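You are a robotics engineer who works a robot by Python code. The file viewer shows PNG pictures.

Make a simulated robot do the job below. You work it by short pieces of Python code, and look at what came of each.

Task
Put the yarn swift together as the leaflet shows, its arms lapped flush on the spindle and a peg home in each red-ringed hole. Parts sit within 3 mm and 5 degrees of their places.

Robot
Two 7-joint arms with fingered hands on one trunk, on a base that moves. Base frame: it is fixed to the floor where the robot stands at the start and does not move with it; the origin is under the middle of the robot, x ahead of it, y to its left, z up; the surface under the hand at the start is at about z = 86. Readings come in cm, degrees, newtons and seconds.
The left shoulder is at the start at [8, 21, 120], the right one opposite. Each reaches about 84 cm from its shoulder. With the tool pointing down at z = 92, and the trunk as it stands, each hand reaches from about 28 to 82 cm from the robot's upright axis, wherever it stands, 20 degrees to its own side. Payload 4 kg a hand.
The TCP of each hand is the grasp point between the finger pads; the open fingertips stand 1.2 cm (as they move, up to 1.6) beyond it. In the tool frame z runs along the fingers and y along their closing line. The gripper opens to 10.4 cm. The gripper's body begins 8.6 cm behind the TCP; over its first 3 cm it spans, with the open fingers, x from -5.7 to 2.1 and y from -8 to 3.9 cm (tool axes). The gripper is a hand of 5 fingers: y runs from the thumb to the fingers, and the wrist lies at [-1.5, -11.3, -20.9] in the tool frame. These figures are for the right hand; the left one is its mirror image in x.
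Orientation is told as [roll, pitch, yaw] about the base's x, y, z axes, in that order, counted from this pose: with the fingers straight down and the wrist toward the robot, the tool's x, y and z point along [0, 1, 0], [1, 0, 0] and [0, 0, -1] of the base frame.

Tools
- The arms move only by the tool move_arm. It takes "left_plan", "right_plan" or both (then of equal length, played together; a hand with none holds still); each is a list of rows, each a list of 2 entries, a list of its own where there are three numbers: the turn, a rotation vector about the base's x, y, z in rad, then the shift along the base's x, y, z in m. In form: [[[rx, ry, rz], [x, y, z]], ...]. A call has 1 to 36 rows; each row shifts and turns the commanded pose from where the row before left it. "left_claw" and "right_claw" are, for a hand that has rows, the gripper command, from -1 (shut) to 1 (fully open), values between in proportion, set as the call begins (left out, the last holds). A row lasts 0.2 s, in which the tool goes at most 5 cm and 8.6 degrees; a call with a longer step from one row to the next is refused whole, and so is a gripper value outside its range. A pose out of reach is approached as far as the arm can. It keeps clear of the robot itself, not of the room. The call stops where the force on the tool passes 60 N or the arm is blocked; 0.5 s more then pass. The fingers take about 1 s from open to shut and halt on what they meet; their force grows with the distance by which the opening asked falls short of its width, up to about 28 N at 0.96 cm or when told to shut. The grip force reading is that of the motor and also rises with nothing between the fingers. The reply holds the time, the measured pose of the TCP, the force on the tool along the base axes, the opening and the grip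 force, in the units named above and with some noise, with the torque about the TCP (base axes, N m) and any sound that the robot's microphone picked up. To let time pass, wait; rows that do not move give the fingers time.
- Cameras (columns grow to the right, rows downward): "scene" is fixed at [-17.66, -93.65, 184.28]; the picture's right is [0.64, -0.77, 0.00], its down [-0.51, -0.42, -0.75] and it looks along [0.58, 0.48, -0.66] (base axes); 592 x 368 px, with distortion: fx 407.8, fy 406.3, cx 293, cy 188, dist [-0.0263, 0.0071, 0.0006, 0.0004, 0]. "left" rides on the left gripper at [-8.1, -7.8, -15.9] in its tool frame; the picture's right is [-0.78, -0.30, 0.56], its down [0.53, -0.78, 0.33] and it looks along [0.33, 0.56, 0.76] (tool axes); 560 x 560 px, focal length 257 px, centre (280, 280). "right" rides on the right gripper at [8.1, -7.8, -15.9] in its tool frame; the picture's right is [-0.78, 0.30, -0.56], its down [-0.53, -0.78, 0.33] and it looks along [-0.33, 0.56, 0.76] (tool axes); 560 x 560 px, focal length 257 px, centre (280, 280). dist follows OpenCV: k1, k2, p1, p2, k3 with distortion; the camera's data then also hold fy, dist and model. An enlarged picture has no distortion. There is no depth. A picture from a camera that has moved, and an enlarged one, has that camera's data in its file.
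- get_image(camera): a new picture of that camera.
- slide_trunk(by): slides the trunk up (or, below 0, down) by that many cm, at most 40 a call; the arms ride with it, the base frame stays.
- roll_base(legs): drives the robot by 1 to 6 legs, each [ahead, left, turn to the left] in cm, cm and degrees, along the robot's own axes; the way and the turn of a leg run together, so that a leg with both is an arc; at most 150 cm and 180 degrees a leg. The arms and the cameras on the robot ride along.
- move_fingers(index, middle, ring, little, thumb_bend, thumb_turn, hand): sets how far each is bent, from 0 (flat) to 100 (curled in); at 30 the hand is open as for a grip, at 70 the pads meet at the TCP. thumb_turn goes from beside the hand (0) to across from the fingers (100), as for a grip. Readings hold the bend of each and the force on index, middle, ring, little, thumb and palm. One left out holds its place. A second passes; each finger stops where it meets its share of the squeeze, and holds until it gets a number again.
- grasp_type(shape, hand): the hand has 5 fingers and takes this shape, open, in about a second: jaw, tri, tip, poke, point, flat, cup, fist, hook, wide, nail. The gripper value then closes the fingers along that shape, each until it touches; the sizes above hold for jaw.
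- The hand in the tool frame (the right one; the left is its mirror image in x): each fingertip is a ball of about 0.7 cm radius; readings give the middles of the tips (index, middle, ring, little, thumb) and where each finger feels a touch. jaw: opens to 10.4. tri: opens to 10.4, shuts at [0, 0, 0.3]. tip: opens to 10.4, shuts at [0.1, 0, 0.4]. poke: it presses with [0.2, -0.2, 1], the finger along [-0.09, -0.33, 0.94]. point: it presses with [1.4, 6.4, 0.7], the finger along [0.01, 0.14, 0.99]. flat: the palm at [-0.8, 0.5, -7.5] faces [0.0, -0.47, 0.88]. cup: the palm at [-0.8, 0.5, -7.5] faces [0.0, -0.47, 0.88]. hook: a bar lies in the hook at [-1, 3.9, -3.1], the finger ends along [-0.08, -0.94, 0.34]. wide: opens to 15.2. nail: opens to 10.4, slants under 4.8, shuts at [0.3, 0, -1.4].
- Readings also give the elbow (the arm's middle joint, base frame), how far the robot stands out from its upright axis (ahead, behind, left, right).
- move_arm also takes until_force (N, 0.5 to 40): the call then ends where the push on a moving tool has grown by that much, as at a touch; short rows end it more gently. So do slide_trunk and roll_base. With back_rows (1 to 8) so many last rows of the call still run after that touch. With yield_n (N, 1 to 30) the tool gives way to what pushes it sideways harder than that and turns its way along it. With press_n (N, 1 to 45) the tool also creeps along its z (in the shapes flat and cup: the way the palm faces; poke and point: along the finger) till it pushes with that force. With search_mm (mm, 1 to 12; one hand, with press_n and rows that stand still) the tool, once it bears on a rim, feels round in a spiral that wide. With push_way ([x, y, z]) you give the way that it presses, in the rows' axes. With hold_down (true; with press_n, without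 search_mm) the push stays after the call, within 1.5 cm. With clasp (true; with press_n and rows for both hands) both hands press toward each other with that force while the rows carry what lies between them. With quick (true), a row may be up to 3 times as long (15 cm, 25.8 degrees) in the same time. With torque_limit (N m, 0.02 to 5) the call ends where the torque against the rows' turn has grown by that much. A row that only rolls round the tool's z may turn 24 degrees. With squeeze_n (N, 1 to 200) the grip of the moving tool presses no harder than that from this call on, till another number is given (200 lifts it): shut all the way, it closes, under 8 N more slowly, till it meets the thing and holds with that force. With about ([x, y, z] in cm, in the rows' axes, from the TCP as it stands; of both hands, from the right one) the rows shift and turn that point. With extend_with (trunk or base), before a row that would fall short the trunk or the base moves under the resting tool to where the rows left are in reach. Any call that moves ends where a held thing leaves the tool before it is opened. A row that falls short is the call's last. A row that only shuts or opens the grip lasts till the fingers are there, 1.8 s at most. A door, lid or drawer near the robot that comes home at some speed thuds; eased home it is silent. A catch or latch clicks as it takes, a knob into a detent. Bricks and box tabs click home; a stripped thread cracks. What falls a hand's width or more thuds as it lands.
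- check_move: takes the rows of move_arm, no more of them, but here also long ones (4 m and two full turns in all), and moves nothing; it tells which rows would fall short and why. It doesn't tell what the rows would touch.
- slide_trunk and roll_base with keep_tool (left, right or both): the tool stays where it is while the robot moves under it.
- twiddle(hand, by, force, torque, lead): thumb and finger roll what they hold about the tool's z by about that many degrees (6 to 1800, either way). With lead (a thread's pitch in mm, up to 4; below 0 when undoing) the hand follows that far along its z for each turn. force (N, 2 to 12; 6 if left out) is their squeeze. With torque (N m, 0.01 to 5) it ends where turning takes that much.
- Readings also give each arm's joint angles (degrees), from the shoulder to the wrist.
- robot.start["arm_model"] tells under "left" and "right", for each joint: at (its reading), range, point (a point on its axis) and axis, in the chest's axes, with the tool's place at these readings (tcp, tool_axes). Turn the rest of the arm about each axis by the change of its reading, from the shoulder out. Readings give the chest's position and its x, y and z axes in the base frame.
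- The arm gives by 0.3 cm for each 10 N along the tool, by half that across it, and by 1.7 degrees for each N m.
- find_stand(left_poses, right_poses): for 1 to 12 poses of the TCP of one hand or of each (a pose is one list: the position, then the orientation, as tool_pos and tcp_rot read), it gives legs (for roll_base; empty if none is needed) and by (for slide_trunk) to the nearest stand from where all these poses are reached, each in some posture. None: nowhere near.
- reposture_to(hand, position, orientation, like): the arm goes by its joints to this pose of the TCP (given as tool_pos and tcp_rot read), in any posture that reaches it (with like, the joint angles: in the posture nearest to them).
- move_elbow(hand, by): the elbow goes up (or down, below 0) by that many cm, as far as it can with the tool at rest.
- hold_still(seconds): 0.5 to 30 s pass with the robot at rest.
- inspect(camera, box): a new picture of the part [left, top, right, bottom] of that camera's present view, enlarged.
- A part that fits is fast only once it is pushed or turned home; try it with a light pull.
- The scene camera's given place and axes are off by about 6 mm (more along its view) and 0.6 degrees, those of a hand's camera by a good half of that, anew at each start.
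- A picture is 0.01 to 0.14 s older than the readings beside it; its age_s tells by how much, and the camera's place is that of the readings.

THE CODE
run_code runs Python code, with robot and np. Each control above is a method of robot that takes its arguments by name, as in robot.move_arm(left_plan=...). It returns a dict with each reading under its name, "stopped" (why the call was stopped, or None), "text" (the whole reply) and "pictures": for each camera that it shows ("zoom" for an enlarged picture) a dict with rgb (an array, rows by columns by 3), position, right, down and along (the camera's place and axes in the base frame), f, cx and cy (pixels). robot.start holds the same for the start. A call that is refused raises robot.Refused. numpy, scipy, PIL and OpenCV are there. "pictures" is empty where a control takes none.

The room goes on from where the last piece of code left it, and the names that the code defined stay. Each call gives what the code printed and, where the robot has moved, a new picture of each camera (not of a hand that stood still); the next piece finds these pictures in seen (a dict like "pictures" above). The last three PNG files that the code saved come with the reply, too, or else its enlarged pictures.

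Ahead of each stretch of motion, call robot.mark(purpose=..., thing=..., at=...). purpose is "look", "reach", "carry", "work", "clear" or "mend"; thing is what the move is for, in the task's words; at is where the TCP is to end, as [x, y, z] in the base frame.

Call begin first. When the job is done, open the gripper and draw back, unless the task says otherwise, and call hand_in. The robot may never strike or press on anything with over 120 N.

Request:
begin()

```text
The code runs in /workdir/runs/start0.
t: 0.0
left_tool_pos: [31.59, 33.51, 106.7]
left_tcp_rot: [0.0, 0.2, 0.0]
left_ft_force: [0.7, -0.1, -0.5]
left_torque: [0.0, -0.01, 0.02]
left_finger_gap: 10.37
left_finger_force: 0.1
left_shape: jaw
left_bend: [30.0, 30.0, 30.0, 30.0, 30.0, 97.0]
left_finger forces: [0.0, 0.0, 0.0, 0.1, 0.0, 0.0]
left_fingertips: [[-0.65, 5.81, 0.38], [1.12, 5.93, 0.4], [2.79, 6.06, 0.01], [4.25, 5.7, -1.89], [-0.04, -5.87, 0.14]]
left_joint angles: [-81.4, -66.4, 130.5, 133.7, 81.8, -101.3, 21.4]
left_elbow: [2.64, 47.56, 106.69]
right_tool_pos: [53.31, 1.4, 112.26]
right_tcp_rot: [-0.1, 0.1, -0.1]
right_ft_force: [-0.1, 0.6, 0.8]
right_torque: [-0.04, 0.0, 0.01]
right_finger_gap: 10.37
right_finger_force: 0.1
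right_shape: jaw
right_bend: [30.0, 30.0, 30.0, 30.0, 30.0, 97.0]
right_finger forces: [0.1, 0.1, 0.0, 0.0, 0.0, 0.0]
right_fingertips: [[0.55, 5.82, 0.31], [-1.08, 5.89, 0.29], [-2.79, 5.87, -0.02], [-4.23, 5.69, -2.03], [0.01, -5.83, 0.19]]
right_joint angles: [-4.4, 76.3, -40.5, 84.1, 24.6, -115.4, 47.4]
right_elbow: [36.99, -20.03, 111.45]
trunk travel left (down, up): [-57.5, 26.5]
robot x, y, heading: [-0.45, 0.18, 0.2]
stands out: [61.0, 27.0, 54.2, 27.8]
chest position: [0.28, 0.1, 119.91]
chest axes: [[1.0, 0.0, -0.0021], [0.0, 1.0, -0.0013], [0.0021, 0.0013, 1.0]]
at 0 s; pictures: scene, right, left
```

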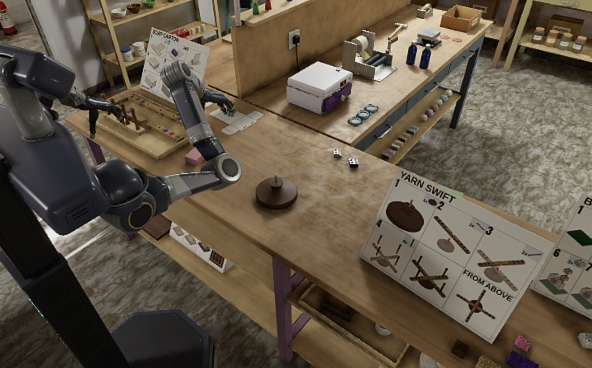

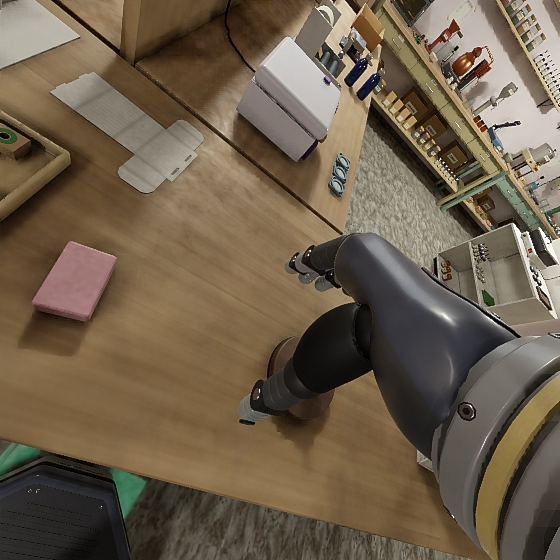

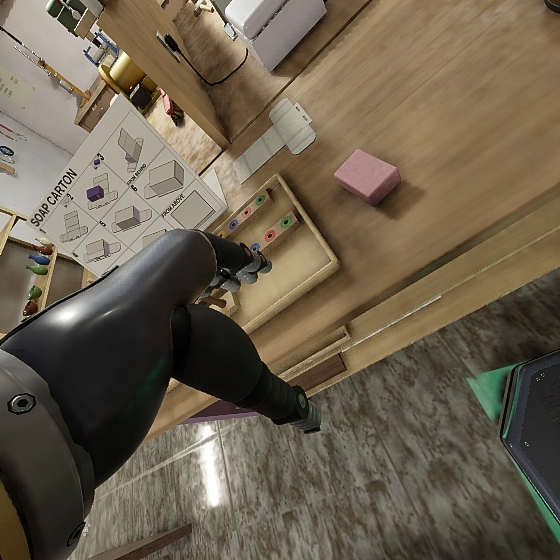

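```python
r=robot.inspect(camera="scene", box=[355,160,545,350])
r2=robot.inspect(camera="scene", box=[80,70,220,180])
r3=robot.inspect(camera="scene", box=[240,160,310,220])
print(r['text'])
print(robot.start.keys())
for k,v in robot.start['pictures'].items():
    print(k,{a:b for a,b in v.items() if a!='rgb'})
print({a:b for a,b in r['pictures']['zoom'].items() if a!='rgb'}, r['pictures']['zoom']['rgb'].shape)
print(robot.start['arm_model'])
```

```text
1.94 times; it has an f, cx and cy of its own
dict_keys(['stopped', 'text', 't', 'left_tool_pos', 'left_tcp_rot', 'left_ft_force', 'left_torque', 'left_finger_gap', 'left_finger_force', 'left_shape', 'left_bend', 'left_finger forces', 'left_fingertips', 'left_joint angles', 'left_elbow', 'right_tool_pos', 'right_tcp_rot', 'right_ft_force', 'right_torque', 'right_finger_gap', 'right_finger_force', 'right_shape', 'right_bend', 'right_finger forces', 'right_fingertips', 'right_joint angles', 'right_elbow', 'trunk travel left (down, up)', 'robot x, y, heading', 'stands out', 'chest position', 'chest axes', 'pictures', 'arm_model'])
scene {'position': array([-17.66, -93.65, 184.28]), 'right': array([ 0.6417, -0.767 ,  0.    ]), 'down': array([-0.5068, -0.424 , -0.7505]), 'along': array([ 0.5757,  0.4816, -0.6608]), 'f': 407.8, 'cx': 293.0, 'cy': 188.0, 'fy': 406.3, 'dist': array([-0.0263,  0.0071,  0.0006,  0.0004,  0.    ]), 'model': 'radial', 'age_s': 0.097}
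right {'position': array([ 45.5 ,   9.68, 128.16]), 'right': array([ 0.2966, -0.7757,  0.5571]), 'down': array([-0.7764, -0.5355, -0.3323]), 'along': array([ 0.5561, -0.3339, -0.7611]), 'f': 257.4, 'cx': 280.0, 'cy': 280.0, 'age_s': 0.024}
left {'position': array([ 23.62,  25.37, 122.6 ]), 'right': array([-0.2969, -0.7765, -0.5558]), 'down': array([-0.7773,  0.5346, -0.3318]), 'along': array([ 0.5548,  0.3335, -0.7622]), 'f': 257.4, 'cx': 280.0, 'cy': 280.0, 'age_s': 0.034}
{'position': array([-17.66, -93.65, 184.28]), 'right': array([ 0.6417, -0.767 ,  0.    ]), 'down': array([-0.5068, -0.424 , -0.7505]), 'along': array([ 0.5757,  0.4816, -0.6608]), 'f': 789.3, 'cx': 0.7, 'cy': 55.0, 'age_s': 0.097} (373, 592, 3)
{'left': {'at': [-81.38, -66.45, 130.45, 133.66, 81.81, -101.27, 21.4], 'range': [[-107.0, 107.0], [-66.0, 124.0], [-147.0, 147.0], [2.0, 147.0], [-164.0, 164.0], [-115.0, 115.0], [-172.0, 172.0]], 'point': [[7.73, 20.84, 7.05], [7.75, 20.85, 0.05], [6.52, 29.01, -3.54], [2.23, 47.32, -13.1], [7.29, 42.05, -6.56], [19.73, 34.73, 7.86], [23.95, 34.74, 2.28]], 'axis': [[-0.0021, -0.0013, 1.0], [-0.9887, -0.1498, -0.0023], [0.1365, -0.9069, 0.3987], [0.6885, -0.2025, -0.6964], [-0.6095, 0.3587, -0.707], [-0.2908, -0.9308, -0.2215], [-0.6041, -0.0009, 0.7969]], 'slides': [False, False, False, False, False, False, False], 'tcp': [31.13, 33.26, -13.03], 'tool_axes': [[0.0, 1.0, 0.0011], [1.0, 0.0, 0.0029], [0.0029, 0.0011, -1.0]]}, 'right': {'at': [-4.4, 76.27, -40.45, 84.09, 24.56, -115.39, 47.4], 'range': [[-107.0, 107.0], [-66.0, 124.0], [-147.0, 147.0], [2.0, 147.0], [-164.0, 164.0], [-115.0, 115.0], [-172.0, 172.0]], 'point': [[7.73, -21.16, 7.0], [7.75, -21.15, 0.0], [16.47, -20.48, -2.12], [36.56, -20.22, -8.54], [36.85, -13.86, -1.08], [41.5, -0.32, 13.45], [45.73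, -0.31, 7.87]], 'axis': [[0.0021, 0.0013, -1.0], [0.0768, -0.997, -0.0011], [0.969, 0.0749, -0.2352], [0.2107, -0.7477, 0.6298], [0.2279, 0.6641, 0.7121], [0.5867, -0.6773, 0.4438], [0.6043, 0.0014, -0.7967]], 'slides': [False, False, False, False, False, False, False], 'tcp': [52.91, 1.22, -7.44], 'tool_axes': [[-0.0004, 1.0, 0.0015], [1.0, 0.0003, 0.0031], [0.0031, 0.0015, -1.0]]}}
at 0 s; pictures: 002_zoom.png, 003_zoom.png, 004_zoom.png
```

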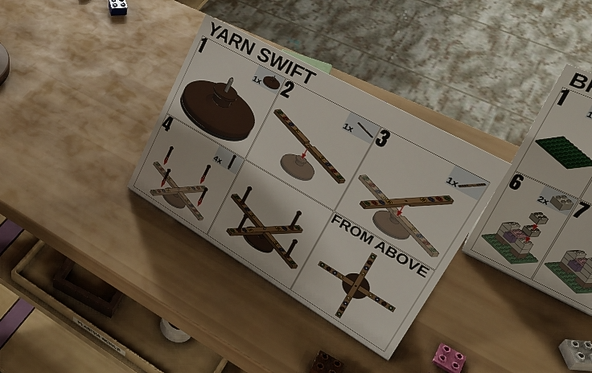

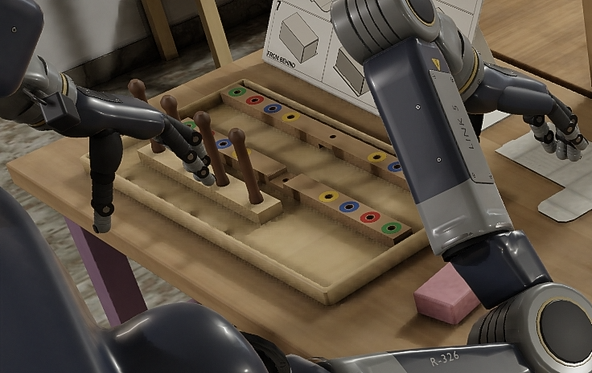

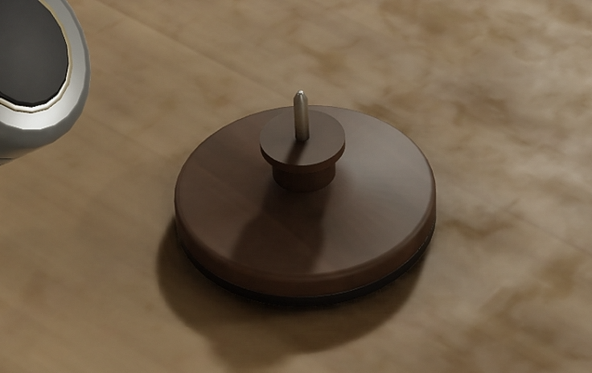

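```python
r=robot.inspect(camera="scene", box=[420,195,490,260])
r2=robot.inspect(camera="scene", box=[465,220,535,295])
r3=robot.inspect(camera="scene", box=[360,222,430,280])
```

```text
at 0 s; pictures: 005_zoom.png, 006_zoom.png, 007_zoom.png
```

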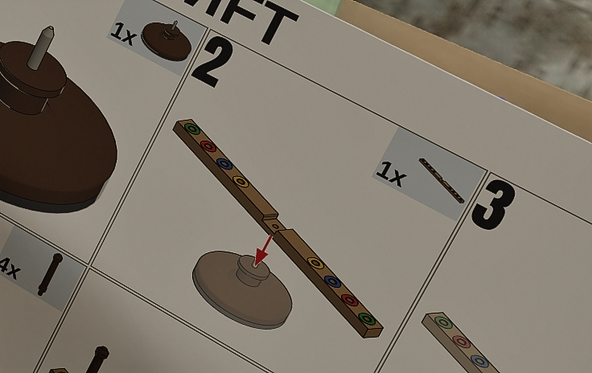

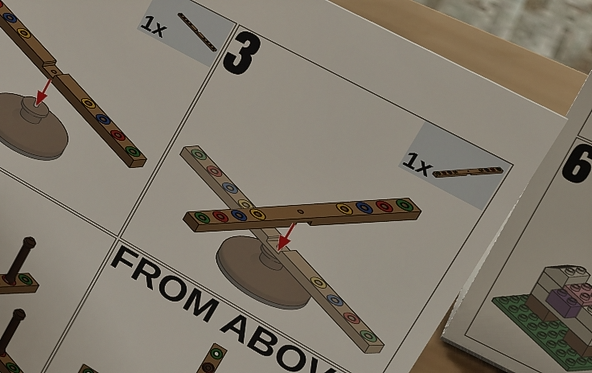

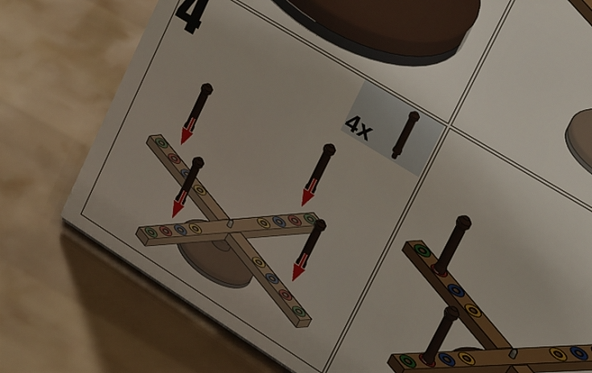

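```python
r=robot.inspect(camera="scene", box=[400,245,470,310])
r2=robot.inspect(camera="scene", box=[450,270,520,335])
r3=robot.inspect(camera="scene", box=[100,85,190,140])
```

```text
at 0 s; pictures: 008_zoom.png, 009_zoom.png, 010_zoom.png
```

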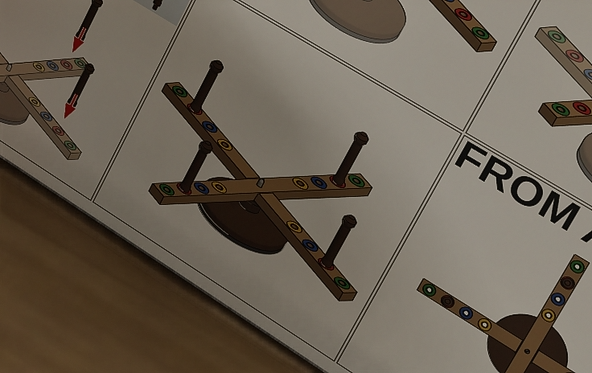

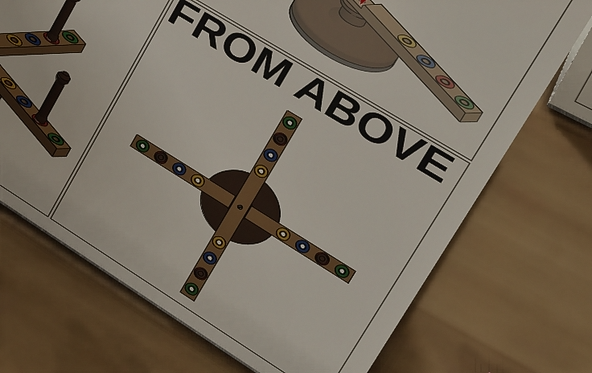

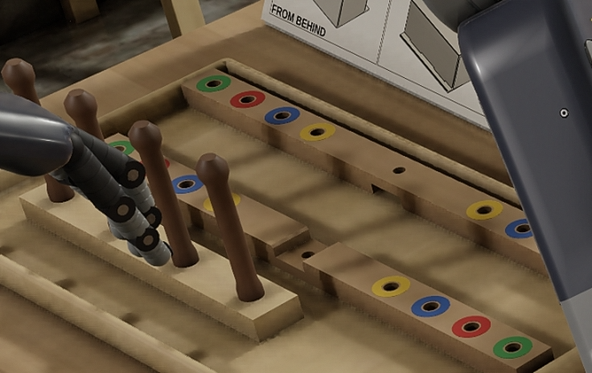

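```python
import cv2
from PIL import Image
from scipy.spatial.transform import Rotation as Rot
from scipy.optimize import least_squares
P={}
P['sc_tray']=r3['pictures']['zoom']
P['L0']=robot.inspect(camera="left", box=[180,160,350,330])['pictures']['zoom']
P['R0']=robot.inspect(camera="right", box=[0,90,130,220])['pictures']['zoom']
P['R0b']=robot.inspect(camera="right", box=[240,320,360,440])['pictures']['zoom']
def ray(p,u,v):
    d=p['along']+p['right']*(u-p['cx'])/p['f']+p['down']*(v-p['cy'])/p.get('fy',p['f'])
    return np.array(p['position'],float),d/np.linalg.norm(d)
def onz(p,u,v,z):
    o,d=ray(p,u,v); return o+d*(z-o[2])/d[2]
def proj(p,X):
    X=np.asarray(X,float)-p['position']
    z=X@p['along']
    return np.stack([p['cx']+p['f']*(X@p['right'])/z, p['cy']+p.get('fy',p['f'])*(X@p['down'])/z],-1)
def tri(*obs):
    A=np.zeros((3,3));b=np.zeros(3)
    for p,u,v in obs:
        o,d=ray(p,u,v);M=np.eye(3)-np.outer(d,d);A+=M;b+=M@o
    X=np.linalg.solve(A,b)
    res=[np.linalg.norm(np.cross(X-ray(*o)[0],ray(*o)[1])) for o in obs]
    return X,np.round(res,2)
np.set_printoptions(precision=2,suppress=True,linewidth=150)
for uv in [(213,84),(247,100),(282,116),(317,132),(399,170),(484,210),(524,228),(187,185),(391,286),(430,306),(471,327),(512,348)]:
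    print(uv,onz(P['sc_tray'],*uv,88.5))
print('hole',onz(P['sc_tray'],308,255,87.7))
```

```text
(213, 84) [67.28 78.19 88.5 ]
(247, 100) [67.5  74.22 88.5 ]
(282, 116) [67.77 70.26 88.5 ]
(317, 132) [68.03 66.37 88.5 ]
(399, 170) [68.58 57.48 88.5 ]
(484, 210) [69.08 48.57 88.5 ]
(524, 228) [69.37 44.6  88.5 ]
(187, 185) [57.87 67.12 88.5 ]
(391, 286) [59.18 45.56 88.5 ]
(430, 306) [59.37 41.63 88.5 ]
(471, 327) [59.56 37.58 88.5 ]
(512, 348) [59.75 33.62 88.5 ]
hole [58.55 54.21 87.7 ]
at 0 s; pictures: 011_zoom.png, 012_zoom.png, 013_zoom.png
```

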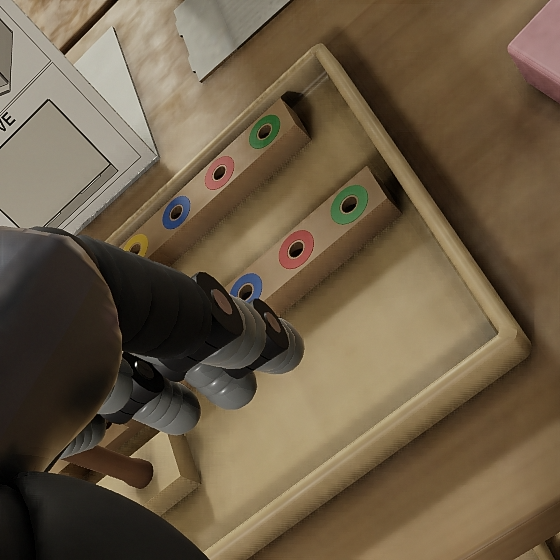

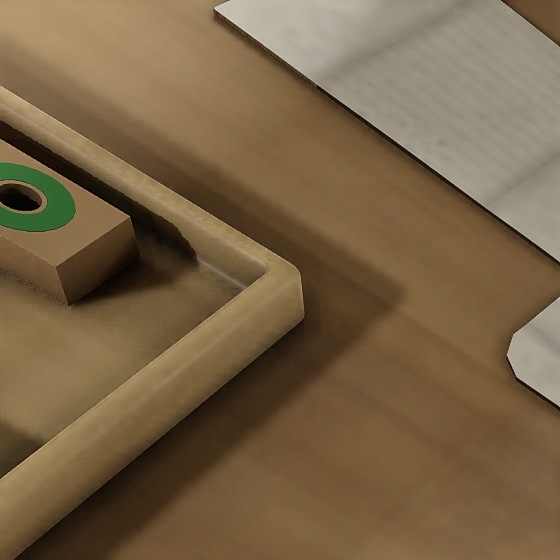

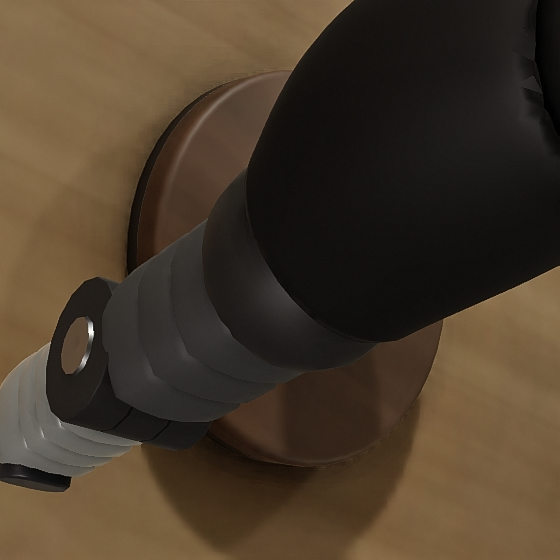

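```python
P['sc_base']=robot.inspect(camera="scene", box=[240,160,310,220])['pictures']['zoom']
S=robot.start['pictures']
print('far green', tri((P['L0'],264,131),(P['R0'],19,197)))
print('near green', tri((P['L0'],350,204),(P['sc_tray'],512,348)))
print('near red', tri((P['L0'],296,249),(P['sc_tray'],471,327)))
print('near blue', tri((P['L0'],246,291),(P['sc_tray'],430,306)))
print('far blue', tri((P['L0'],176,212),(P['sc_tray'],524,228)))
for z in [88,88.5,89]:
    print(z,[onz(P['L0'],*uv,z) for uv in [(264,131),(220,173),(176,212),(350,204),(296,249),(246,291)]])
# arm end in R0
for z in [88.5]:
    print([onz(P['R0'],*uv,z) for uv in [(129,217),(56,267),(19,197)]])
    print([onz(P['R0'],*uv,zz) for uv in [(139,258),(67,304)] for zz in (86.4,86.7,87)])
for z in [86,88,90,92,94,96]:
    print(z,onz(P['sc_base'],301,92,z),onz(P['sc_base'],303,138,z),onz(P['sc_base'],305,193,z))
for k in range(4):
    uv=[(17,72),(81,103),(145,135),(212,167)][k]
    print([onz(P['sc_tray'],*uv,z) for z in (96,98,100)])
for uv in [(62,194),(184,259),(250,293)]:
    print([onz(P['sc_tray'],*uv,z) for z in (88.5,89)])
print(tri((P['L0'],140,473),(P['sc_tray'],250,293)))
```

```text
far green (array([68.89, 37.55, 88.12]), array([0.55, 0.55]))
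near green (array([60.64, 35.3 , 87.04]), array([0.24, 0.24]))
near red (array([60.71, 39.74, 86.74]), array([0.22, 0.22]))
near blue (array([60.64, 44.08, 86.58]), array([0.22, 0.22]))
far blue (array([71.03, 47.25, 86.63]), array([0.04, 0.04]))
88 [array([69.69, 38.11, 88.  ]), array([69.31, 42.2 , 88.  ]), array([69.17, 46.39, 88.  ]), array([59.31, 34.95, 88.  ]), array([59.11, 39.14, 88.  ]), array([58.89, 43.23, 88.  ])]
88.5 [array([69.02, 37.92, 88.5 ]), array([68.65, 41.96, 88.5 ]), array([68.51, 46.09, 88.5 ]), array([58.8 , 34.81, 88.5 ]), array([58.6 , 38.94, 88.5 ]), array([58.38, 42.97, 88.5 ])]
89 [array([68.35, 37.74, 89.  ]), array([67.99, 41.71, 89.  ]), array([67.85, 45.78, 89.  ]), array([58.28, 34.67, 89.  ]), array([58.08, 38.74, 89.  ]), array([57.87, 42.71, 89.  ])]
[array([69.86, 34.78, 88.5 ]), array([66.94, 34.59, 88.5 ]), array([68.31, 36.66, 88.5 ])]
[array([70.02, 34.95, 86.4 ]), array([69.84, 34.77, 86.7 ]), array([69.67, 34.59, 87.  ]), array([67.16, 34.88, 86.4 ]), array([67. , 34.7, 86.7]), array([66.85, 34.51, 87.  ])]
86 [ 69.62 -12.15  86.  ] [ 66.46 -15.12  86.  ] [ 62.85 -18.5   86.  ]
88 [ 67.84 -13.81  88.  ] [ 64.75 -16.72  88.  ] [ 61.21 -20.03  88.  ]
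90 [ 66.07 -15.46  90.  ] [ 63.04 -18.32  90.  ] [ 59.57 -21.56  90.  ]
92 [ 64.29 -17.12  92.  ] [ 61.33 -19.91  92.  ] [ 57.93 -23.09  92.  ]
94 [ 62.51 -18.78  94.  ] [ 59.62 -21.51  94.  ] [ 56.29 -24.61  94.  ]
96 [ 60.74 -20.44  96.  ] [ 57.9  -23.11  96.  ] [ 54.66 -26.14  96.  ]
[array([52.98, 76.48, 96.  ]), array([51.38, 72.62, 98.  ]), array([ 49.78,  68.77, 100.  ])]
[array([53.44, 69.28, 96.  ]), array([51.83, 65.59, 98.  ]), array([ 50.22,  61.9 , 100.  ])]
[array([53.8 , 62.22, 96.  ]), array([52.18, 58.69, 98.  ]), array([ 50.56,  55.16, 100.  ])]
[array([54.28, 55.26, 96.  ]), array([52.65, 51.88, 98.  ]), array([ 51.02,  48.51, 100.  ])]
[array([51.62, 72.72, 88.5 ]), array([51.26, 71.85, 89.  ])]
[array([52.3 , 58.93, 88.5 ]), array([51.93, 58.14, 89.  ])]
[array([52.72, 51.98, 88.5 ]), array([52.35, 51.22, 89.  ])]
(array([54.79, 56.69, 85.18]), array([0.3, 0.3]))
at 0 s; pictures: 014_zoom.png
```

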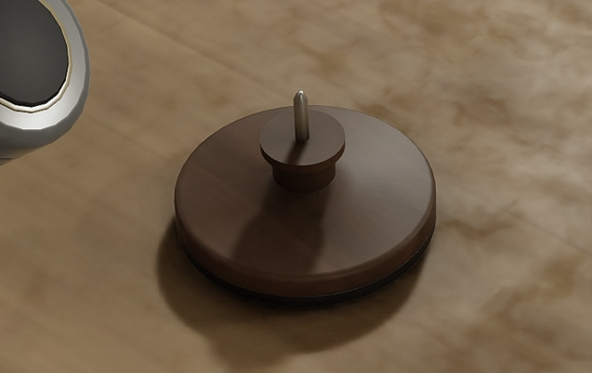

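```python
def save(img,name,scale=1):
    im=Image.fromarray(np.ascontiguousarray(img).astype(np.uint8))
    if scale!=1: im=im.resize((int(im.width*scale),int(im.height*scale)),Image.LANCZOS)
    im.save(name)
def gam(img,g=0.6): return (255*(img/255.)**g).astype(np.uint8)
P['sc_hand']=robot.inspect(camera="scene", box=[60,80,155,145])['pictures']['zoom']
p=P['sc_hand']; img=gam(p['rgb']); img=cv2.resize(img,None,fx=2,fy=2,interpolation=cv2.INTER_CUBIC)
T=np.array([31.59,33.51,106.7])
for yy in range(-12,9,2):
    a=proj(p,T+[yy,0,-2])*2;b=proj(p,T+[yy,0,16])*2
    cv2.line(img,tuple(a.astype(int)),tuple(b.astype(int)),(0,255,0),1)
    cv2.putText(img,str(yy),tuple(a.astype(int)+[0,12]),0,0.4,(255,255,0),1)
for zz in range(-2,17,2):
    a=proj(p,T+[-12,0,zz])*2;b=proj(p,T+[8,0,zz])*2
    cv2.line(img,tuple(a.astype(int)),tuple(b.astype(int)),(0,255,0),1)
    cv2.putText(img,str(zz),tuple(b.astype(int)),0,0.4,(255,255,0),1)
for t in robot.start['left_fingertips']:
    a=proj(p,T+[t[1],t[0],-t[2]])*2; cv2.circle(img,tuple(a.astype(int)),4,(255,0,0),-1)
save(img,'a.png')
P['L0p']=robot.inspect(camera="left", box=[170,250,264,344])['pictures']['zoom']
save(gam(P['L0p']['rgb']),'b.png')
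print(onz(P['L0'],140,473,88.7))
for uv in [(0,441),(560,560),(150,480),(400,535)]:
    print(onz(S['right'],*uv,86))
```

```text
[51.51 53.56 88.7 ]
[38.75 14.36 86.  ]
[  48.29 -133.98   86.  ]
[39.12 -1.93 86.  ]
[ 41.7  -52.55  86.  ]
at 0 s; pictures: a.png, b.png
```

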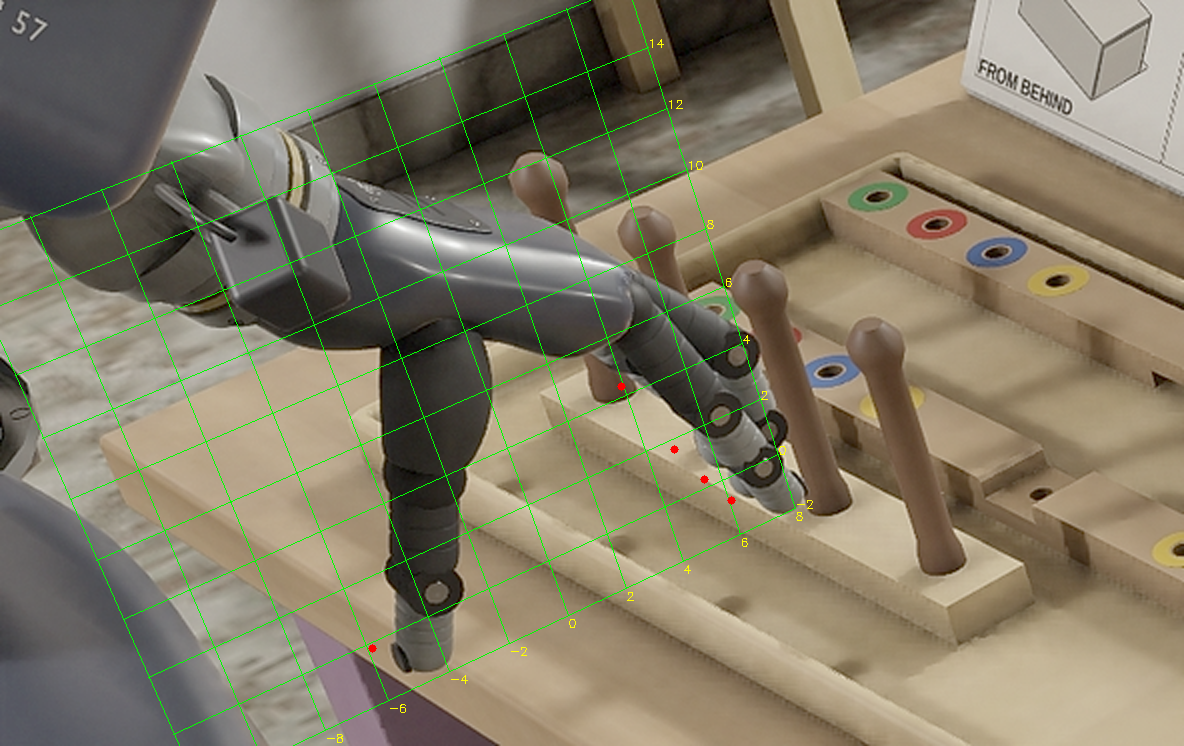

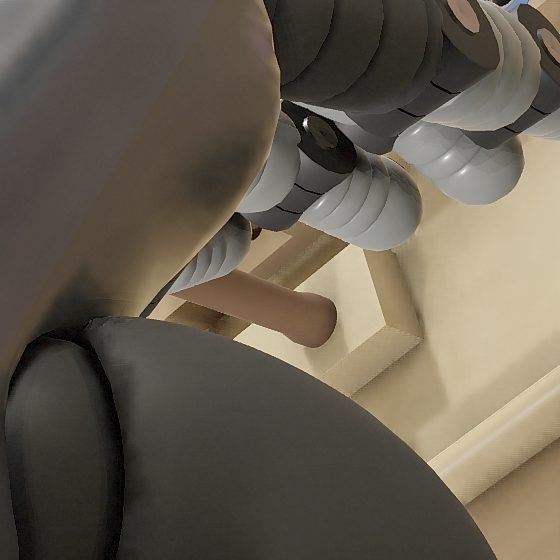

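```python
def fs(l=None,r=None):
    try:
        kw={}
        if l: kw['left_poses']=l
        if r: kw['right_poses']=r
        q=robot.find_stand(**kw); print(q['text'])
    except Exception as e: print('ERR',e)
tray=[[59,58.6,88,0,-4,3],[68,62,88,0,0,3],[68,62,104,0,0,3],[50.5,74.5,97,0,0,10],[50.5,74.5,108,0,0,10]]
fs(tray)
for yl,yu in [(-80,10),(-60,30),(-45,45),(0,-90)]:
    sp=[[60.5-3.5*np.sin(np.radians(y)),-20.5+3.5*np.cos(np.radians(y)),z,0,0,y] for y in (yl,yu) for z in (94,102)]
    print(yl,yu); fs(sp); fs(tray+sp)
# base outline from the right and left cameras
for z in (15,20,25,30):
    print(z,[onz(S['right'],*uv,z) for uv in [(40,455),(112,478),(130,545)]],[onz(S['left'],*uv,z) for uv in [(515,367),(500,440),(545,520)]])
for uv in [(360,258),(495,345),(395,168),(337,155),(354,165)]:
    print(uv,onz(S['scene'],*uv,86))
```

```text
legs: [[15.0, 15.0, 0.0]]
by: 0.0
-80 10
legs: [[15.0, -22.5, 0.0]]
by: 0.0
legs: [[15.0, 7.5, 0.0], [0.0, 0.0, -30.0]]
by: 10.0
-60 30
legs: [[7.5, -15.0, 0.0]]
by: 10.0
legs: [[15.0, 7.5, 0.0], [0.0, 0.0, -30.0]]
by: 10.0
-45 45
legs: [[7.5, -7.5, 0.0], [0.0, 0.0, -15.0]]
by: 10.0
legs: [[15.0, 7.5, 0.0], [0.0, 0.0, -30.0]]
by: 10.0
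0 -90
legs: [[15.0, -22.5, 0.0]]
by: 0.0
legs: [[15.0, 7.5, 0.0], [0.0, 0.0, -30.0]]
by: 10.0
15 [array([26.85, 11.58, 15.  ]), array([26.26, -9.96, 15.  ]), array([ 12.53, -24.65,  15.  ])] [array([25.26, 10.21, 15.  ]), array([10.04, 25.53, 15.  ]), array([-7.51, 27.5 , 15.  ])]
20 [array([27.67, 11.5 , 20.  ]), array([27.11, -9.09, 20.  ]), array([ 13.98, -23.13,  20.  ])] [array([25.18, 10.91, 20.  ]), array([10.67, 25.52, 20.  ]), array([-6.07, 27.4 , 20.  ])]
25 [array([28.5 , 11.41, 25.  ]), array([27.96, -8.22, 25.  ]), array([ 15.44, -21.62,  25.  ])] [array([25.1 , 11.62, 25.  ]), array([11.31, 25.51, 25.  ]), array([-4.62, 27.3 , 25.  ])]
30 [array([29.32, 11.33, 30.  ]), array([28.81, -7.35, 30.  ]), array([ 16.9, -20.1,  30. ])] [array([25.03, 12.32, 30.  ]), array([11.94, 25.51, 30.  ]), array([-3.17, 27.2 , 30.  ])]
(360, 258) [ 56.2  -58.51  86.  ]
(495, 345) [  54.46 -100.08   86.  ]
(395, 168) [102.25 -44.71  86.  ]
(337, 155) [ 94.75 -22.66  86.  ]
(354, 165) [ 93.66 -31.52  86.  ]
at 0 s; pictures: scene
```

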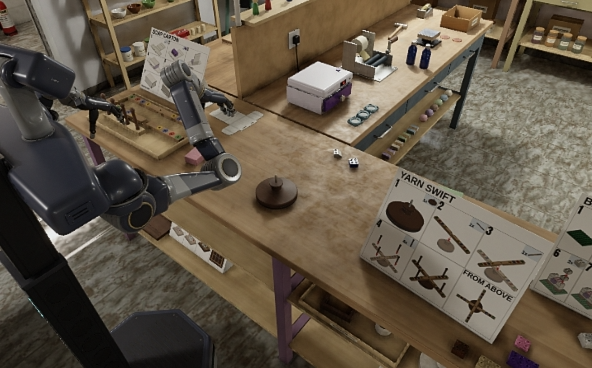

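```python
AM=robot.start['arm_model']
R0=np.array([[0,1,0],[1,0,0],[0,0,-1]],float).T
def toolR(rpy): return Rot.from_euler('xyz',rpy,degrees=True).as_matrix()@R0
def fk(h,q):
    m=AM[h];R=np.eye(3);t=np.zeros(3);pts=[]
    for i in range(7):
        a=np.array(m['axis'][i]);a/=np.linalg.norm(a);p=np.array(m['point'][i])
        pts.append(R@p+t)
        Ri=Rot.from_rotvec(a*np.radians(q[i]-m['at'][i])).as_matrix()
        t=R@(p-Ri@p)+t;R=R@Ri
    return R@np.array(m['tcp'])+t,R@np.array(m['tool_axes']).T,pts
def ik(h,pos,rpy,stand,q0=None):
    # stand: x,y,heading,chest z
    Rb=Rot.from_euler('z',stand[2],degrees=True).as_matrix()
    p=Rb.T@(np.array(pos,float)-[stand[0]+0.3,stand[1],stand[3]]);Rt=Rb.T@toolR(rpy)
    rg=np.array(AM[h]['range']);lo=rg[:,0]+2;hi=rg[:,1]-2;mid=(lo+hi)/2;hw=(hi-lo)/2
    def f(q):
        a,b,_=fk(h,q)
        return np.r_[a-p,Rot.from_matrix(b@Rt.T).as_rotvec()*30,0.15*((q-mid)/hw)**3]
    best=None
    starts=[q0] if q0 is not None else [AM[h]['at'],[-20,20,70,80,20,-90,0] if h=='left' else [-20,20,-70,80,-20,-90,0]]
    for s in starts:
        s=least_squares(f,np.clip(s,lo+.1,hi-.1),bounds=(lo,hi),max_nfev=60)
        if best is None or s.cost<best.cost: best=s
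    return np.round(np.linalg.norm(best.fun[:6]),1),np.round(best.x).astype(int),np.round(Rb@fk(h,best.x)[2][3]+[stand[0],stand[1],stand[3]])
for st in [(6,30,3,120),(6,30,3,128),(8,20,3,122),(8,25,3,125)]:
    print(st)
    for t in tray: print('  ',t,*ik('left',t[:3],t[3:],st))
for st in [(8,-25,3,125),(8,-15,-10,125),(8,-35,3,125)]:
    print(st)
    for y in (-90,-60,-45,-30,0,30,45,60,90):
        print('  ',y,*ik('left',[60.5-3.5*np.sin(np.radians(y)),-20.5+3.5*np.cos(np.radians(y)),96],[0,0,y],st))
```

```text
(6, 30, 3, 120)
   [59, 58.6, 88, 0, -4, 3] 0.0 [-28  30  52  98  -6 -80 -29] [25. 44. 93.]
   [68, 62, 88, 0, 0, 3] 0.0 [-13  48  45  71 -14 -74 -31] [33. 46. 99.]
   [68, 62, 104, 0, 0, 3] 0.0 [ -7  64  33  74 -18 -95 -26] [ 39.  48. 105.]
   [50.5, 74.5, 97, 0, 0, 10] 0.0 [  30   36   10  102   14 -105  -26] [26. 60. 95.]
   [50.5, 74.5, 108, 0, 0, 10] 0.0 [-12  99  79  99 -64 -92 -78] [ 42.  44. 124.]
(6, 30, 3, 128)
   [59, 58.6, 88, 0, -4, 3] 0.0 [-24  19  44  90   2 -65 -23] [20. 47. 99.]
   [68, 62, 88, 0, 0, 3] 0.0 [-11  41  44  63  -9 -62 -31] [ 31.  47. 105.]
   [68, 62, 104, 0, 0, 3] 0.0 [-14  58  47  75 -22 -84 -33] [ 37.  45. 111.]
   [50.5, 74.5, 97, 0, 0, 10] 0.0 [ 27  25  14  99  14 -91 -30] [ 22.  56. 100.]
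   [50.5, 74.5, 108, 0, 0, 10] 0.0 [  42   40   -5  102   22 -108  -17] [ 25.  64. 104.]
(8, 20, 3, 122)
   [59, 58.6, 88, 0, -4, 3] 0.0 [  8  24  25  92  12 -80 -33] [25. 43. 94.]
   [68, 62, 88, 0, 0, 3] 0.0 [  3  48  42  64  -6 -74 -42] [ 36.  42. 101.]
   [68, 62, 104, 0, 0, 3] 0.0 [ 23  59   2  69  13 -94 -20] [ 37.  52. 105.]
   [50.5, 74.5, 97, 0, 0, 10] 0.0 [  44   41   10   87   19 -100  -38] [28. 54. 98.]
   [50.5, 74.5, 108, 0, 0, 10] 0.0 [  69   60  -27   86   47 -102  -14] [ 22.  65. 106.]
(8, 25, 3, 125)
   [59, 58.6, 88, 0, -4, 3] 0.0 [ -6  18  32  94   9 -73 -28] [22. 45. 96.]
   [68, 62, 88, 0, 0, 3] 0.0 [ -7  44  47  67  -8 -69 -39] [ 34.  43. 102.]
   [68, 62, 104, 0, 0, 3] 0.0 [-10  64  52  76 -25 -89 -42] [ 41.  41. 111.]
   [50.5, 74.5, 97, 0, 0, 10] 0.0 [ 40  31   8  95  19 -97 -33] [25. 56. 98.]
   [50.5, 74.5, 108, 0, 0, 10] 0.0 [  70   53  -33   96   46 -101   -7] [ 20.  69. 106.]
(8, -25, 3, 125)
   -90 0.0 [  8  58 -39  55  68 -89 -65] [ 39.   2. 108.]
   -60 0.0 [ -8  42  -2  75  30 -93 -46] [ 33.  -5. 101.]
   -45 0.0 [-16  37   8  83  18 -91 -35] [ 31.  -8. 100.]
   -30 0.0 [-25  34  16  90   6 -89 -23] [ 29. -10.  99.]
   0 0.0 [-70  56  76  96 -44 -71 -21] [ 23. -27. 108.]
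   30 0.0 [-74  51  66  92 -64 -76  24] [ 20. -26. 105.]
   45 0.0 [-75  55  67  87 -77 -79  42] [ 20. -27. 107.]
   60 0.0 [-76  65  76  79 -94 -79  60] [ 21. -30. 112.]
   90 0.0 [ -68   75   84   60 -111  -92   96] [ 25. -31. 117.]
(8, -15, -10, 125)
   -90 0.0 [ 11  52 -34  65  59 -89 -54] [ 42.   6. 105.]
   -60 0.0 [  0  38 -12  83  30 -89 -31] [ 36.   2. 100.]
   -45 0.0 [-16  33   9  90  11 -90 -24] [32. -3. 99.]
   -30 0.0 [-45  37  44  95 -12 -87 -24] [ 28. -10. 100.]
   0 0.0 [-70  49  69  98 -48 -74  -2] [ 21. -18. 105.]
   30 0.0 [-76  56  71  90 -76 -75  36] [ 19. -20. 108.]
   45 0.0 [-76  63  76  83 -91 -77  54] [ 19. -22. 111.]
   60 0.0 [ -73   69   79   75 -102  -82   73] [ 21. -24. 114.]
   90 0.0 [ -63   78   87   54 -114  -97  107] [ 26. -24. 119.]
(8, -35, 3, 125)
   -90 0.0 [ 21  60 -44  55  74 -93 -73] [ 37.  -2. 109.]
   -60 0.0 [ 16  44 -19  75  45 -94 -50] [ 33.  -7. 102.]
   -45 0.0 [ 28  43 -38  83  47 -85 -30] [ 30.  -3. 102.]
   -30 0.0 [  0  32   2  91  19 -92 -29] [ 29. -13.  99.]
   0 0.0 [-56  53  76 101 -33 -78 -36] [ 27. -34. 107.]
   30 0.0 [-67  54  77 101 -57 -70   3] [ 23. -36. 107.]
   45 0.0 [-69  55  75  97 -70 -73  24] [ 23. -37. 107.]
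   60 0.0 [-71  62  79  91 -87 -72  43] [ 23. -39. 111.]
   90 0.0 [ -65   72   83   75 -107  -84   80] [ 26. -40. 115.]
at 0 s; pictures: none, as the robot has not moved
```

```python
import pickle,time
ST={'r':robot.start}
LOG=[]
def keep(r,show=True):
    ST['r']=r
    LOG.append({k:v for k,v in r.items() if k!='pictures'})
    if show: brief(r)
    return r
def brief(r=None,hands=('left','right')):
    r=r or ST['r']
    print('t',r['t'],'stopped',r['stopped'],'base',r.get('robot x, y, heading'),'chest',r.get('chest position'))
    for h in hands:
        print(h,r[h+'_tool_pos'],r[h+'_tcp_rot'],'F',r[h+'_ft_force'],'T',r[h+'_torque'],'gap',r[h+'_finger_gap'],'ff',r[h+'_finger forces'],'q',r[h+'_joint angles'])
def pose(h,r=None):
    r=r or ST['r']; return np.array(r[h+'_tool_pos'],float),toolR(r[h+'_tcp_rot'])
def zoom(cam,box,name=None):
    q=robot.inspect(camera=cam,box=[int(round(b)) for b in box]);p=q['pictures']['zoom']
    if name: P[name]=p
    return p
robot.mark(purpose="reach",thing="lower arm (notch up) in the tray",at=[39.6,55.5,111.7])
keep(robot.slide_trunk(by=5))
r=keep(robot.roll_base(legs=[[8,22,0]]))
print(r['text'])
V={}
V['a']=r['pictures']
```

```text
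t 1.2 stopped None base [-0.45, 0.18, 0.2] chest [0.28, 0.09, 125.02]
left [31.65, 33.48, 111.86] [-0.1, 0.3, 0.0] F [-0.5, -0.5, -0.9] T [-0.01, 0.01, -0.01] gap 10.37 ff [0.1, 0.0, 0.0, 0.1, 0.0, 0.1] q [-81.4, -66.4, 130.5, 133.5, 81.8, -101.3, 21.3]
right [53.42, 1.54, 117.18] [-0.1, 0.2, -0.1] F [-1.2, -0.1, 0.0] T [0.02, 0.01, -0.01] gap 10.37 ff [0.0, 0.0, 0.0, 0.1, 0.0, 0.0] q [-4.4, 76.3, -40.4, 83.9, 24.6, -115.4, 47.3]
t 3.6 stopped None base [8.39, 22.07, -0.1] chest [8.3, 22.2, 124.94]
left [39.57, 55.52, 111.84] [-0.1, 0.2, 0.1] F [0.3, 1.3, -0.3] T [0.0, -0.04, 0.05] gap 10.37 ff [0.0, 0.0, 0.0, 0.0, 0.0, 0.0] q [-81.5, -66.5, 130.6, 133.5, 81.9, -101.4, 21.4]
right [61.42, 23.62, 117.43] [-0.1, 0.1, 0.0] F [-0.3, -0.1, 0.1] T [-0.01, -0.01, 0.03] gap 10.37 ff [0.1, 0.1, 0.1, 0.0, 0.0, 0.0] q [-4.4, 76.3, -40.4, 84.0, 24.6, -115.5, 47.3]
t: 3.6
left_tool_pos: [39.57, 55.52, 111.84]
left_tcp_rot: [-0.1, 0.2, 0.1]
left_ft_force: [0.3, 1.3, -0.3]
left_torque: [0.0, -0.04, 0.05]
left_finger_gap: 10.37
left_finger_force: 0.1
left_shape: jaw
left_bend: [30.0, 30.0, 30.0, 30.0, 30.0, 97.0]
left_finger forces: [0.0, 0.0, 0.0, 0.0, 0.0, 0.0]
left_fingertips: [[-0.65, 5.81, 0.38], [1.12, 5.93, 0.4], [2.79, 6.06, 0.01], [4.25, 5.7, -1.89], [-0.04, -5.87, 0.14]]
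left_joint angles: [-81.5, -66.5, 130.6, 133.5, 81.9, -101.4, 21.4]
left_elbow: [10.73, 69.64, 111.66]
right_tool_pos: [61.42, 23.62, 117.43]
right_tcp_rot: [-0.1, 0.1, 0.0]
right_ft_force: [-0.3, -0.1, 0.1]
right_torque: [-0.01, -0.01, 0.03]
right_finger_gap: 10.37
right_finger_force: 0.0
right_shape: jaw
right_bend: [30.0, 30.0, 30.0, 30.0, 30.0, 97.0]
right_finger forces: [0.1, 0.1, 0.1, 0.0, 0.0, 0.0]
right_fingertips: [[0.55, 5.82, 0.31], [-1.08, 5.89, 0.29], [-2.79, 5.87, -0.02], [-4.23, 5.69, -2.03], [0.01, -5.83, 0.19]]
right_joint angles: [-4.4, 76.3, -40.4, 84.0, 24.6, -115.5, 47.3]
right_elbow: [44.88, 2.13, 116.7]
trunk travel left (down, up): [-62.5, 21.5]
robot x, y, heading: [8.39, 22.07, -0.1]
stands out: [61.0, 27.0, 54.3, 27.7]
chest position: [8.3, 22.2, 124.94]
chest axes: [[1.0, 0.0013, -0.0023], [-0.0013, 1.0, -0.0016], [0.0023, 0.0016, 1.0]]
at 4 s; pictures: scene, right, left
```

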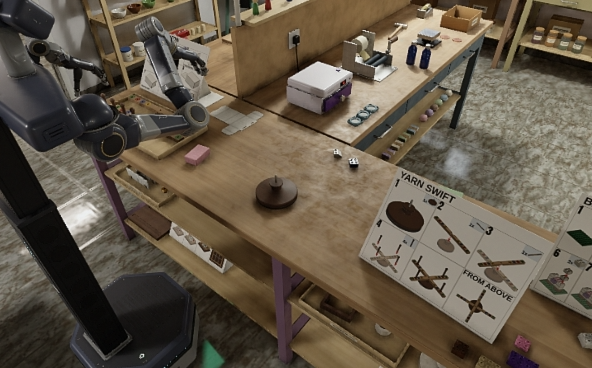

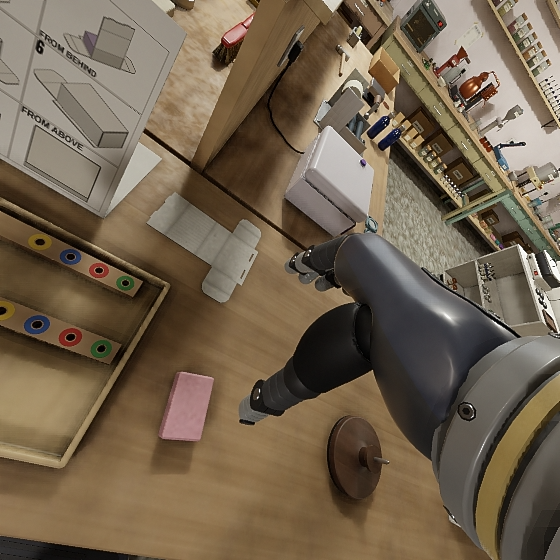

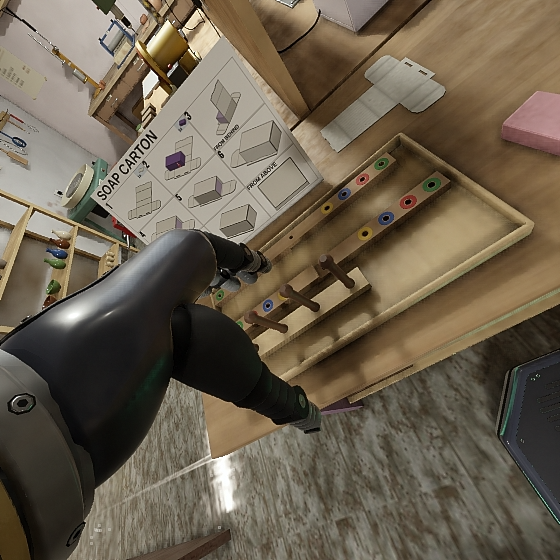

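```python
zoom('left',[300,120,460,280],'La1')
zoom('left',[205,220,365,380],'La2')
zoom('right',[0,220,150,370],'Ra1')
zoom('right',[310,410,404,504],'Ra2')
POSE={}
for n in ('L0','L0p'): POSE[n]=('left',)+pose('left',robot.start)
for n in ('R0','R0b'): POSE[n]=('right',)+pose('right',robot.start)
for n in ('La1','La2'): POSE[n]=('left',)+pose('left')
for n in ('Ra1','Ra2'): POSE[n]=('right',)+pose('right')
save(np.hstack([P['La1']['rgb'],P['La2']['rgb']]),'a.png')
save(np.hstack([P['Ra1']['rgb'],gam(P['Ra2']['rgb'])]),'b.png')
for n in POSE:
    h,t,R=POSE[n];p=P[n]
    print(n,R.T@(p['position']-t),np.round(R.T@p['along'],4)*100,p['f'])
```

```text
L0 [ -8.14  -8.03 -15.87] [33.35 55.75 76.03] 847.9
L0p [ -8.14  -8.03 -15.87] [33.35 55.75 76.03] 1533.5
R0 [  8.24  -7.85 -15.9 ] [-33.16  55.8   76.07] 1108.8
R0b [  8.24  -7.85 -15.9 ] [-33.16  55.8   76.07] 1201.2
La1 [ -8.11  -7.82 -15.72] [33.34 55.63 76.11] 900.9
La2 [ -8.11  -7.82 -15.72] [33.34 55.63 76.11] 900.9
Ra1 [  8.09  -7.91 -15.64] [-33.44  55.51  76.16] 961.0
Ra2 [  8.09  -7.91 -15.64] [-33.44  55.51  76.16] 1533.5
at 4 s; pictures: a.png, b.png
```

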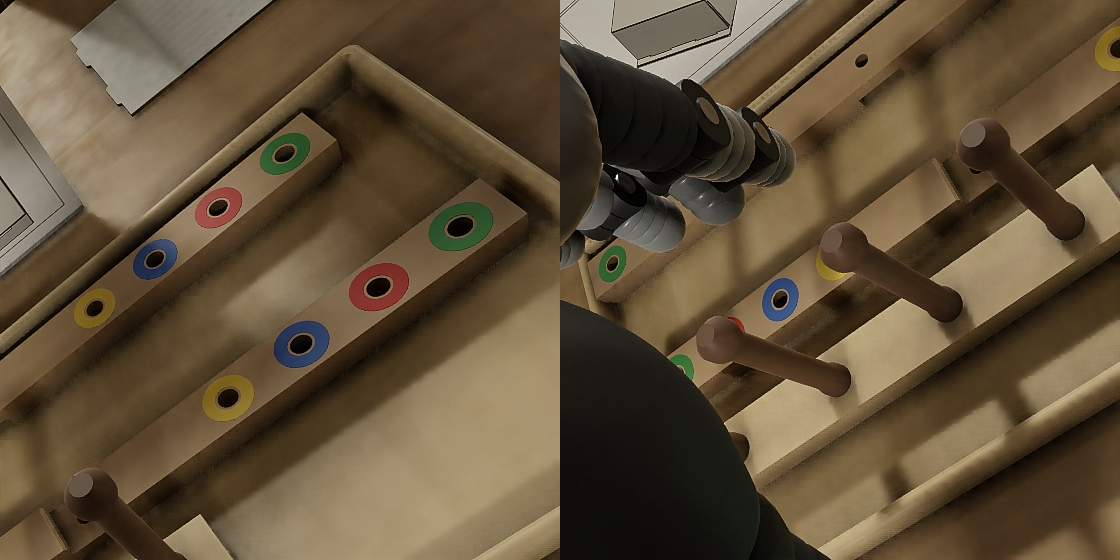

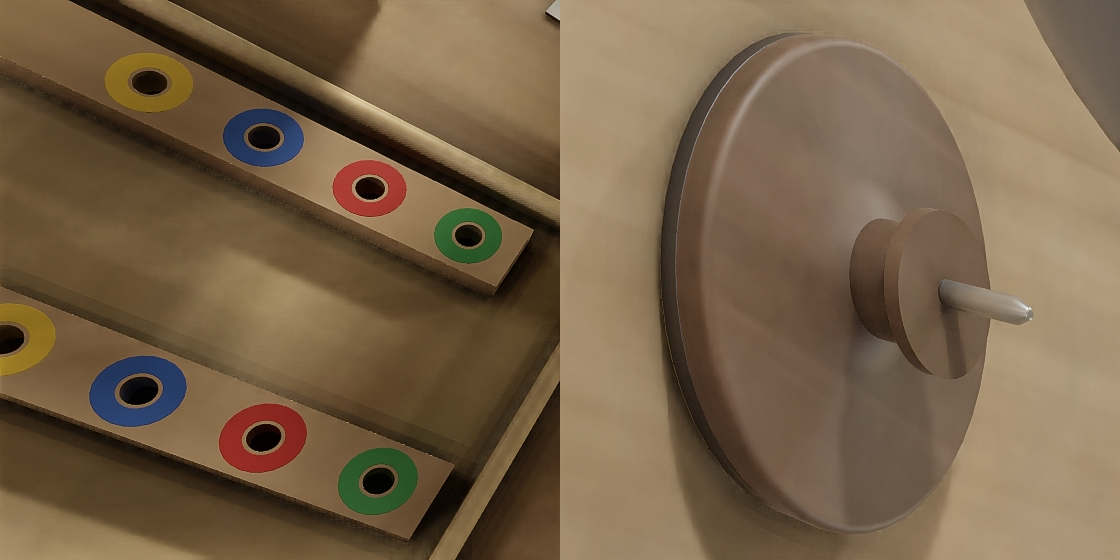

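```python
def rings(p,minr=8):
    img=p['rgb'];hsv=cv2.cvtColor(cv2.GaussianBlur(img,(3,3),0),cv2.COLOR_RGB2HSV).astype(int);H,Sa,Va=hsv[...,0],hsv[...,1],hsv[...,2]
    ms={'g':(H>42)&(H<85)&(Sa>70)&(Va>25),'b':(H>98)&(H<125)&(Sa>70)&(Va>30),'r':((H<4)|(H>168))&(Sa>85)&(Va>50),'y':(H>19)&(H<32)&(Sa>150)&(Va>60)}
    out=[]
    for c,m in ms.items():
        m=cv2.morphologyEx(m.astype(np.uint8),cv2.MORPH_OPEN,np.ones((2,2),np.uint8),anchor=(0,0)) if False else m.astype(np.uint8)
        cs,hi=cv2.findContours(m,cv2.RETR_EXTERNAL,cv2.CHAIN_APPROX_NONE)
        for k in cs:
            if len(k)<minr*5: continue
            k=k[:,0,:].astype(np.float32)
            if k.min()<1 or k[:,0].max()>img.shape[1]-2 or k[:,1].max()>img.shape[0]-2: continue
            (cx,cy),(a,b),an=cv2.fitEllipse(k)
            if min(a,b)<minr: continue
            t=np.radians(an);d=k-[cx,cy];u=d@[np.cos(t),np.sin(t)]/(a/2);v=d@[-np.sin(t),np.cos(t)]/(b/2)
            e=np.std(np.hypot(u,v))*min(a,b)/2
            if e<0.9:
                # centre by the fit on the level plane (no perspective bias)
                o=p['position'];D=p['along']+np.outer((k[:,0]-p['cx'])/p['f'],p['right'])+np.outer((k[:,1]-p['cy'])/p['f'],p['down'])
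                Q=D[:,:2]/-D[:,2:3];(qx,qy),(qa,qb),_=cv2.fitEllipse((Q*1000).astype(np.float32))
                uv=proj(p,o+np.array([qx/1000,qy/1000,-1]))
                out.append((c,round(float(uv[0]),2),round(float(uv[1]),2),round(e,2),round((qa+qb)/2000,4),round(qa/qb,3)))
    return out
for n in ('L0','La1','La2','Ra1'):
    print(n)
    for x in rings(P[n]): print('  ',x,onz(P[n],x[1],x[2],88.3))
for i in range(3):
    q=robot.get_image(camera='left');print(q['pictures']['left']['position'],q['pictures']['left']['along']*100,q.get('left_tool_pos'))
```

```text
L0
   ('g', 348.59, 204.03, np.float64(0.22), 0.0716, 0.992) [59.07 34.94 88.3 ]
   ('g', 263.9, 131.1, np.float64(0.23), 0.0703, 0.992) [69.28 38.01 88.3 ]
   ('b', 175.45, 212.27, np.float64(0.22), 0.0686, 0.981) [68.79 46.26 88.3 ]
   ('r', 295.67, 248.78, np.float64(0.26), 0.065, 0.96) [58.83 39.04 88.3 ]
   ('r', 219.16, 172.47, np.float64(0.8), 0.0563, 0.92) [69.01 42.1  88.3 ]
La1
   ('g', 459.77, 225.96, np.float64(0.23), 0.0625, 0.99) [58.93 34.33 88.3 ]
   ('g', 284.04, 152.96, np.float64(0.21), 0.062, 0.988) [69.05 37.33 88.3 ]
   ('b', 300.53, 343.43, np.float64(0.25), 0.0616, 0.99) [58.45 42.46 88.3 ]
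   ('b', 154.34, 258.69, np.float64(0.23), 0.0608, 0.99) [68.56 45.48 88.3 ]
   ('r', 378.0, 286.38, np.float64(0.25), 0.06, 0.985) [58.69 38.39 88.3 ]
   ('r', 217.64, 207.14, np.float64(0.25), 0.0584, 0.972) [68.8 41.4 88.3]
   ('y', 227.49, 397.44, np.float64(0.26), 0.0639, 0.994) [58.21 46.53 88.3 ]
   ('y', 93.93, 307.59, np.float64(0.26), 0.0636, 0.987) [68.34 49.56 88.3 ]
La2
   ('g', 51.78, 263.07, np.float64(0.21), 0.0619, 0.996) [66.51 80.27 88.3 ]
   ('b', 219.48, 298.83, np.float64(0.24), 0.0614, 0.991) [56.86 69.   88.3 ]
Ra1
   ('g', 378.17, 480.48, np.float64(0.26), 0.0538, 0.995) [58.55 33.84 88.3 ]
   ('g', 468.24, 235.01, np.float64(0.26), 0.0536, 0.995) [68.39 36.73 88.3 ]
   ('b', 138.42, 390.4, np.float64(0.25), 0.0535, 0.989) [58.09 41.77 88.3 ]
   ('b', 263.67, 137.0, np.float64(0.25), 0.0532, 0.99) [67.9  44.65 88.3 ]
   ('r', 263.31, 437.23, np.float64(0.24), 0.0525, 0.984) [58.32 37.81 88.3 ]
   ('r', 369.68, 187.84, np.float64(0.27), 0.052, 0.983) [68.14 40.69 88.3 ]
   ('y', 149.26, 81.77, np.float64(0.25), 0.0543, 0.997) [67.67 48.62 88.3 ]
[ 31.82  47.42 127.6 ] [ 55.31  33.3  -76.36] None
[ 31.82  47.42 127.6 ] [ 55.31  33.3  -76.36] None
[ 31.82  47.42 127.6 ] [ 55.31  33.3  -76.36] None
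at 4 s; pictures: none, as the robot has not moved
```

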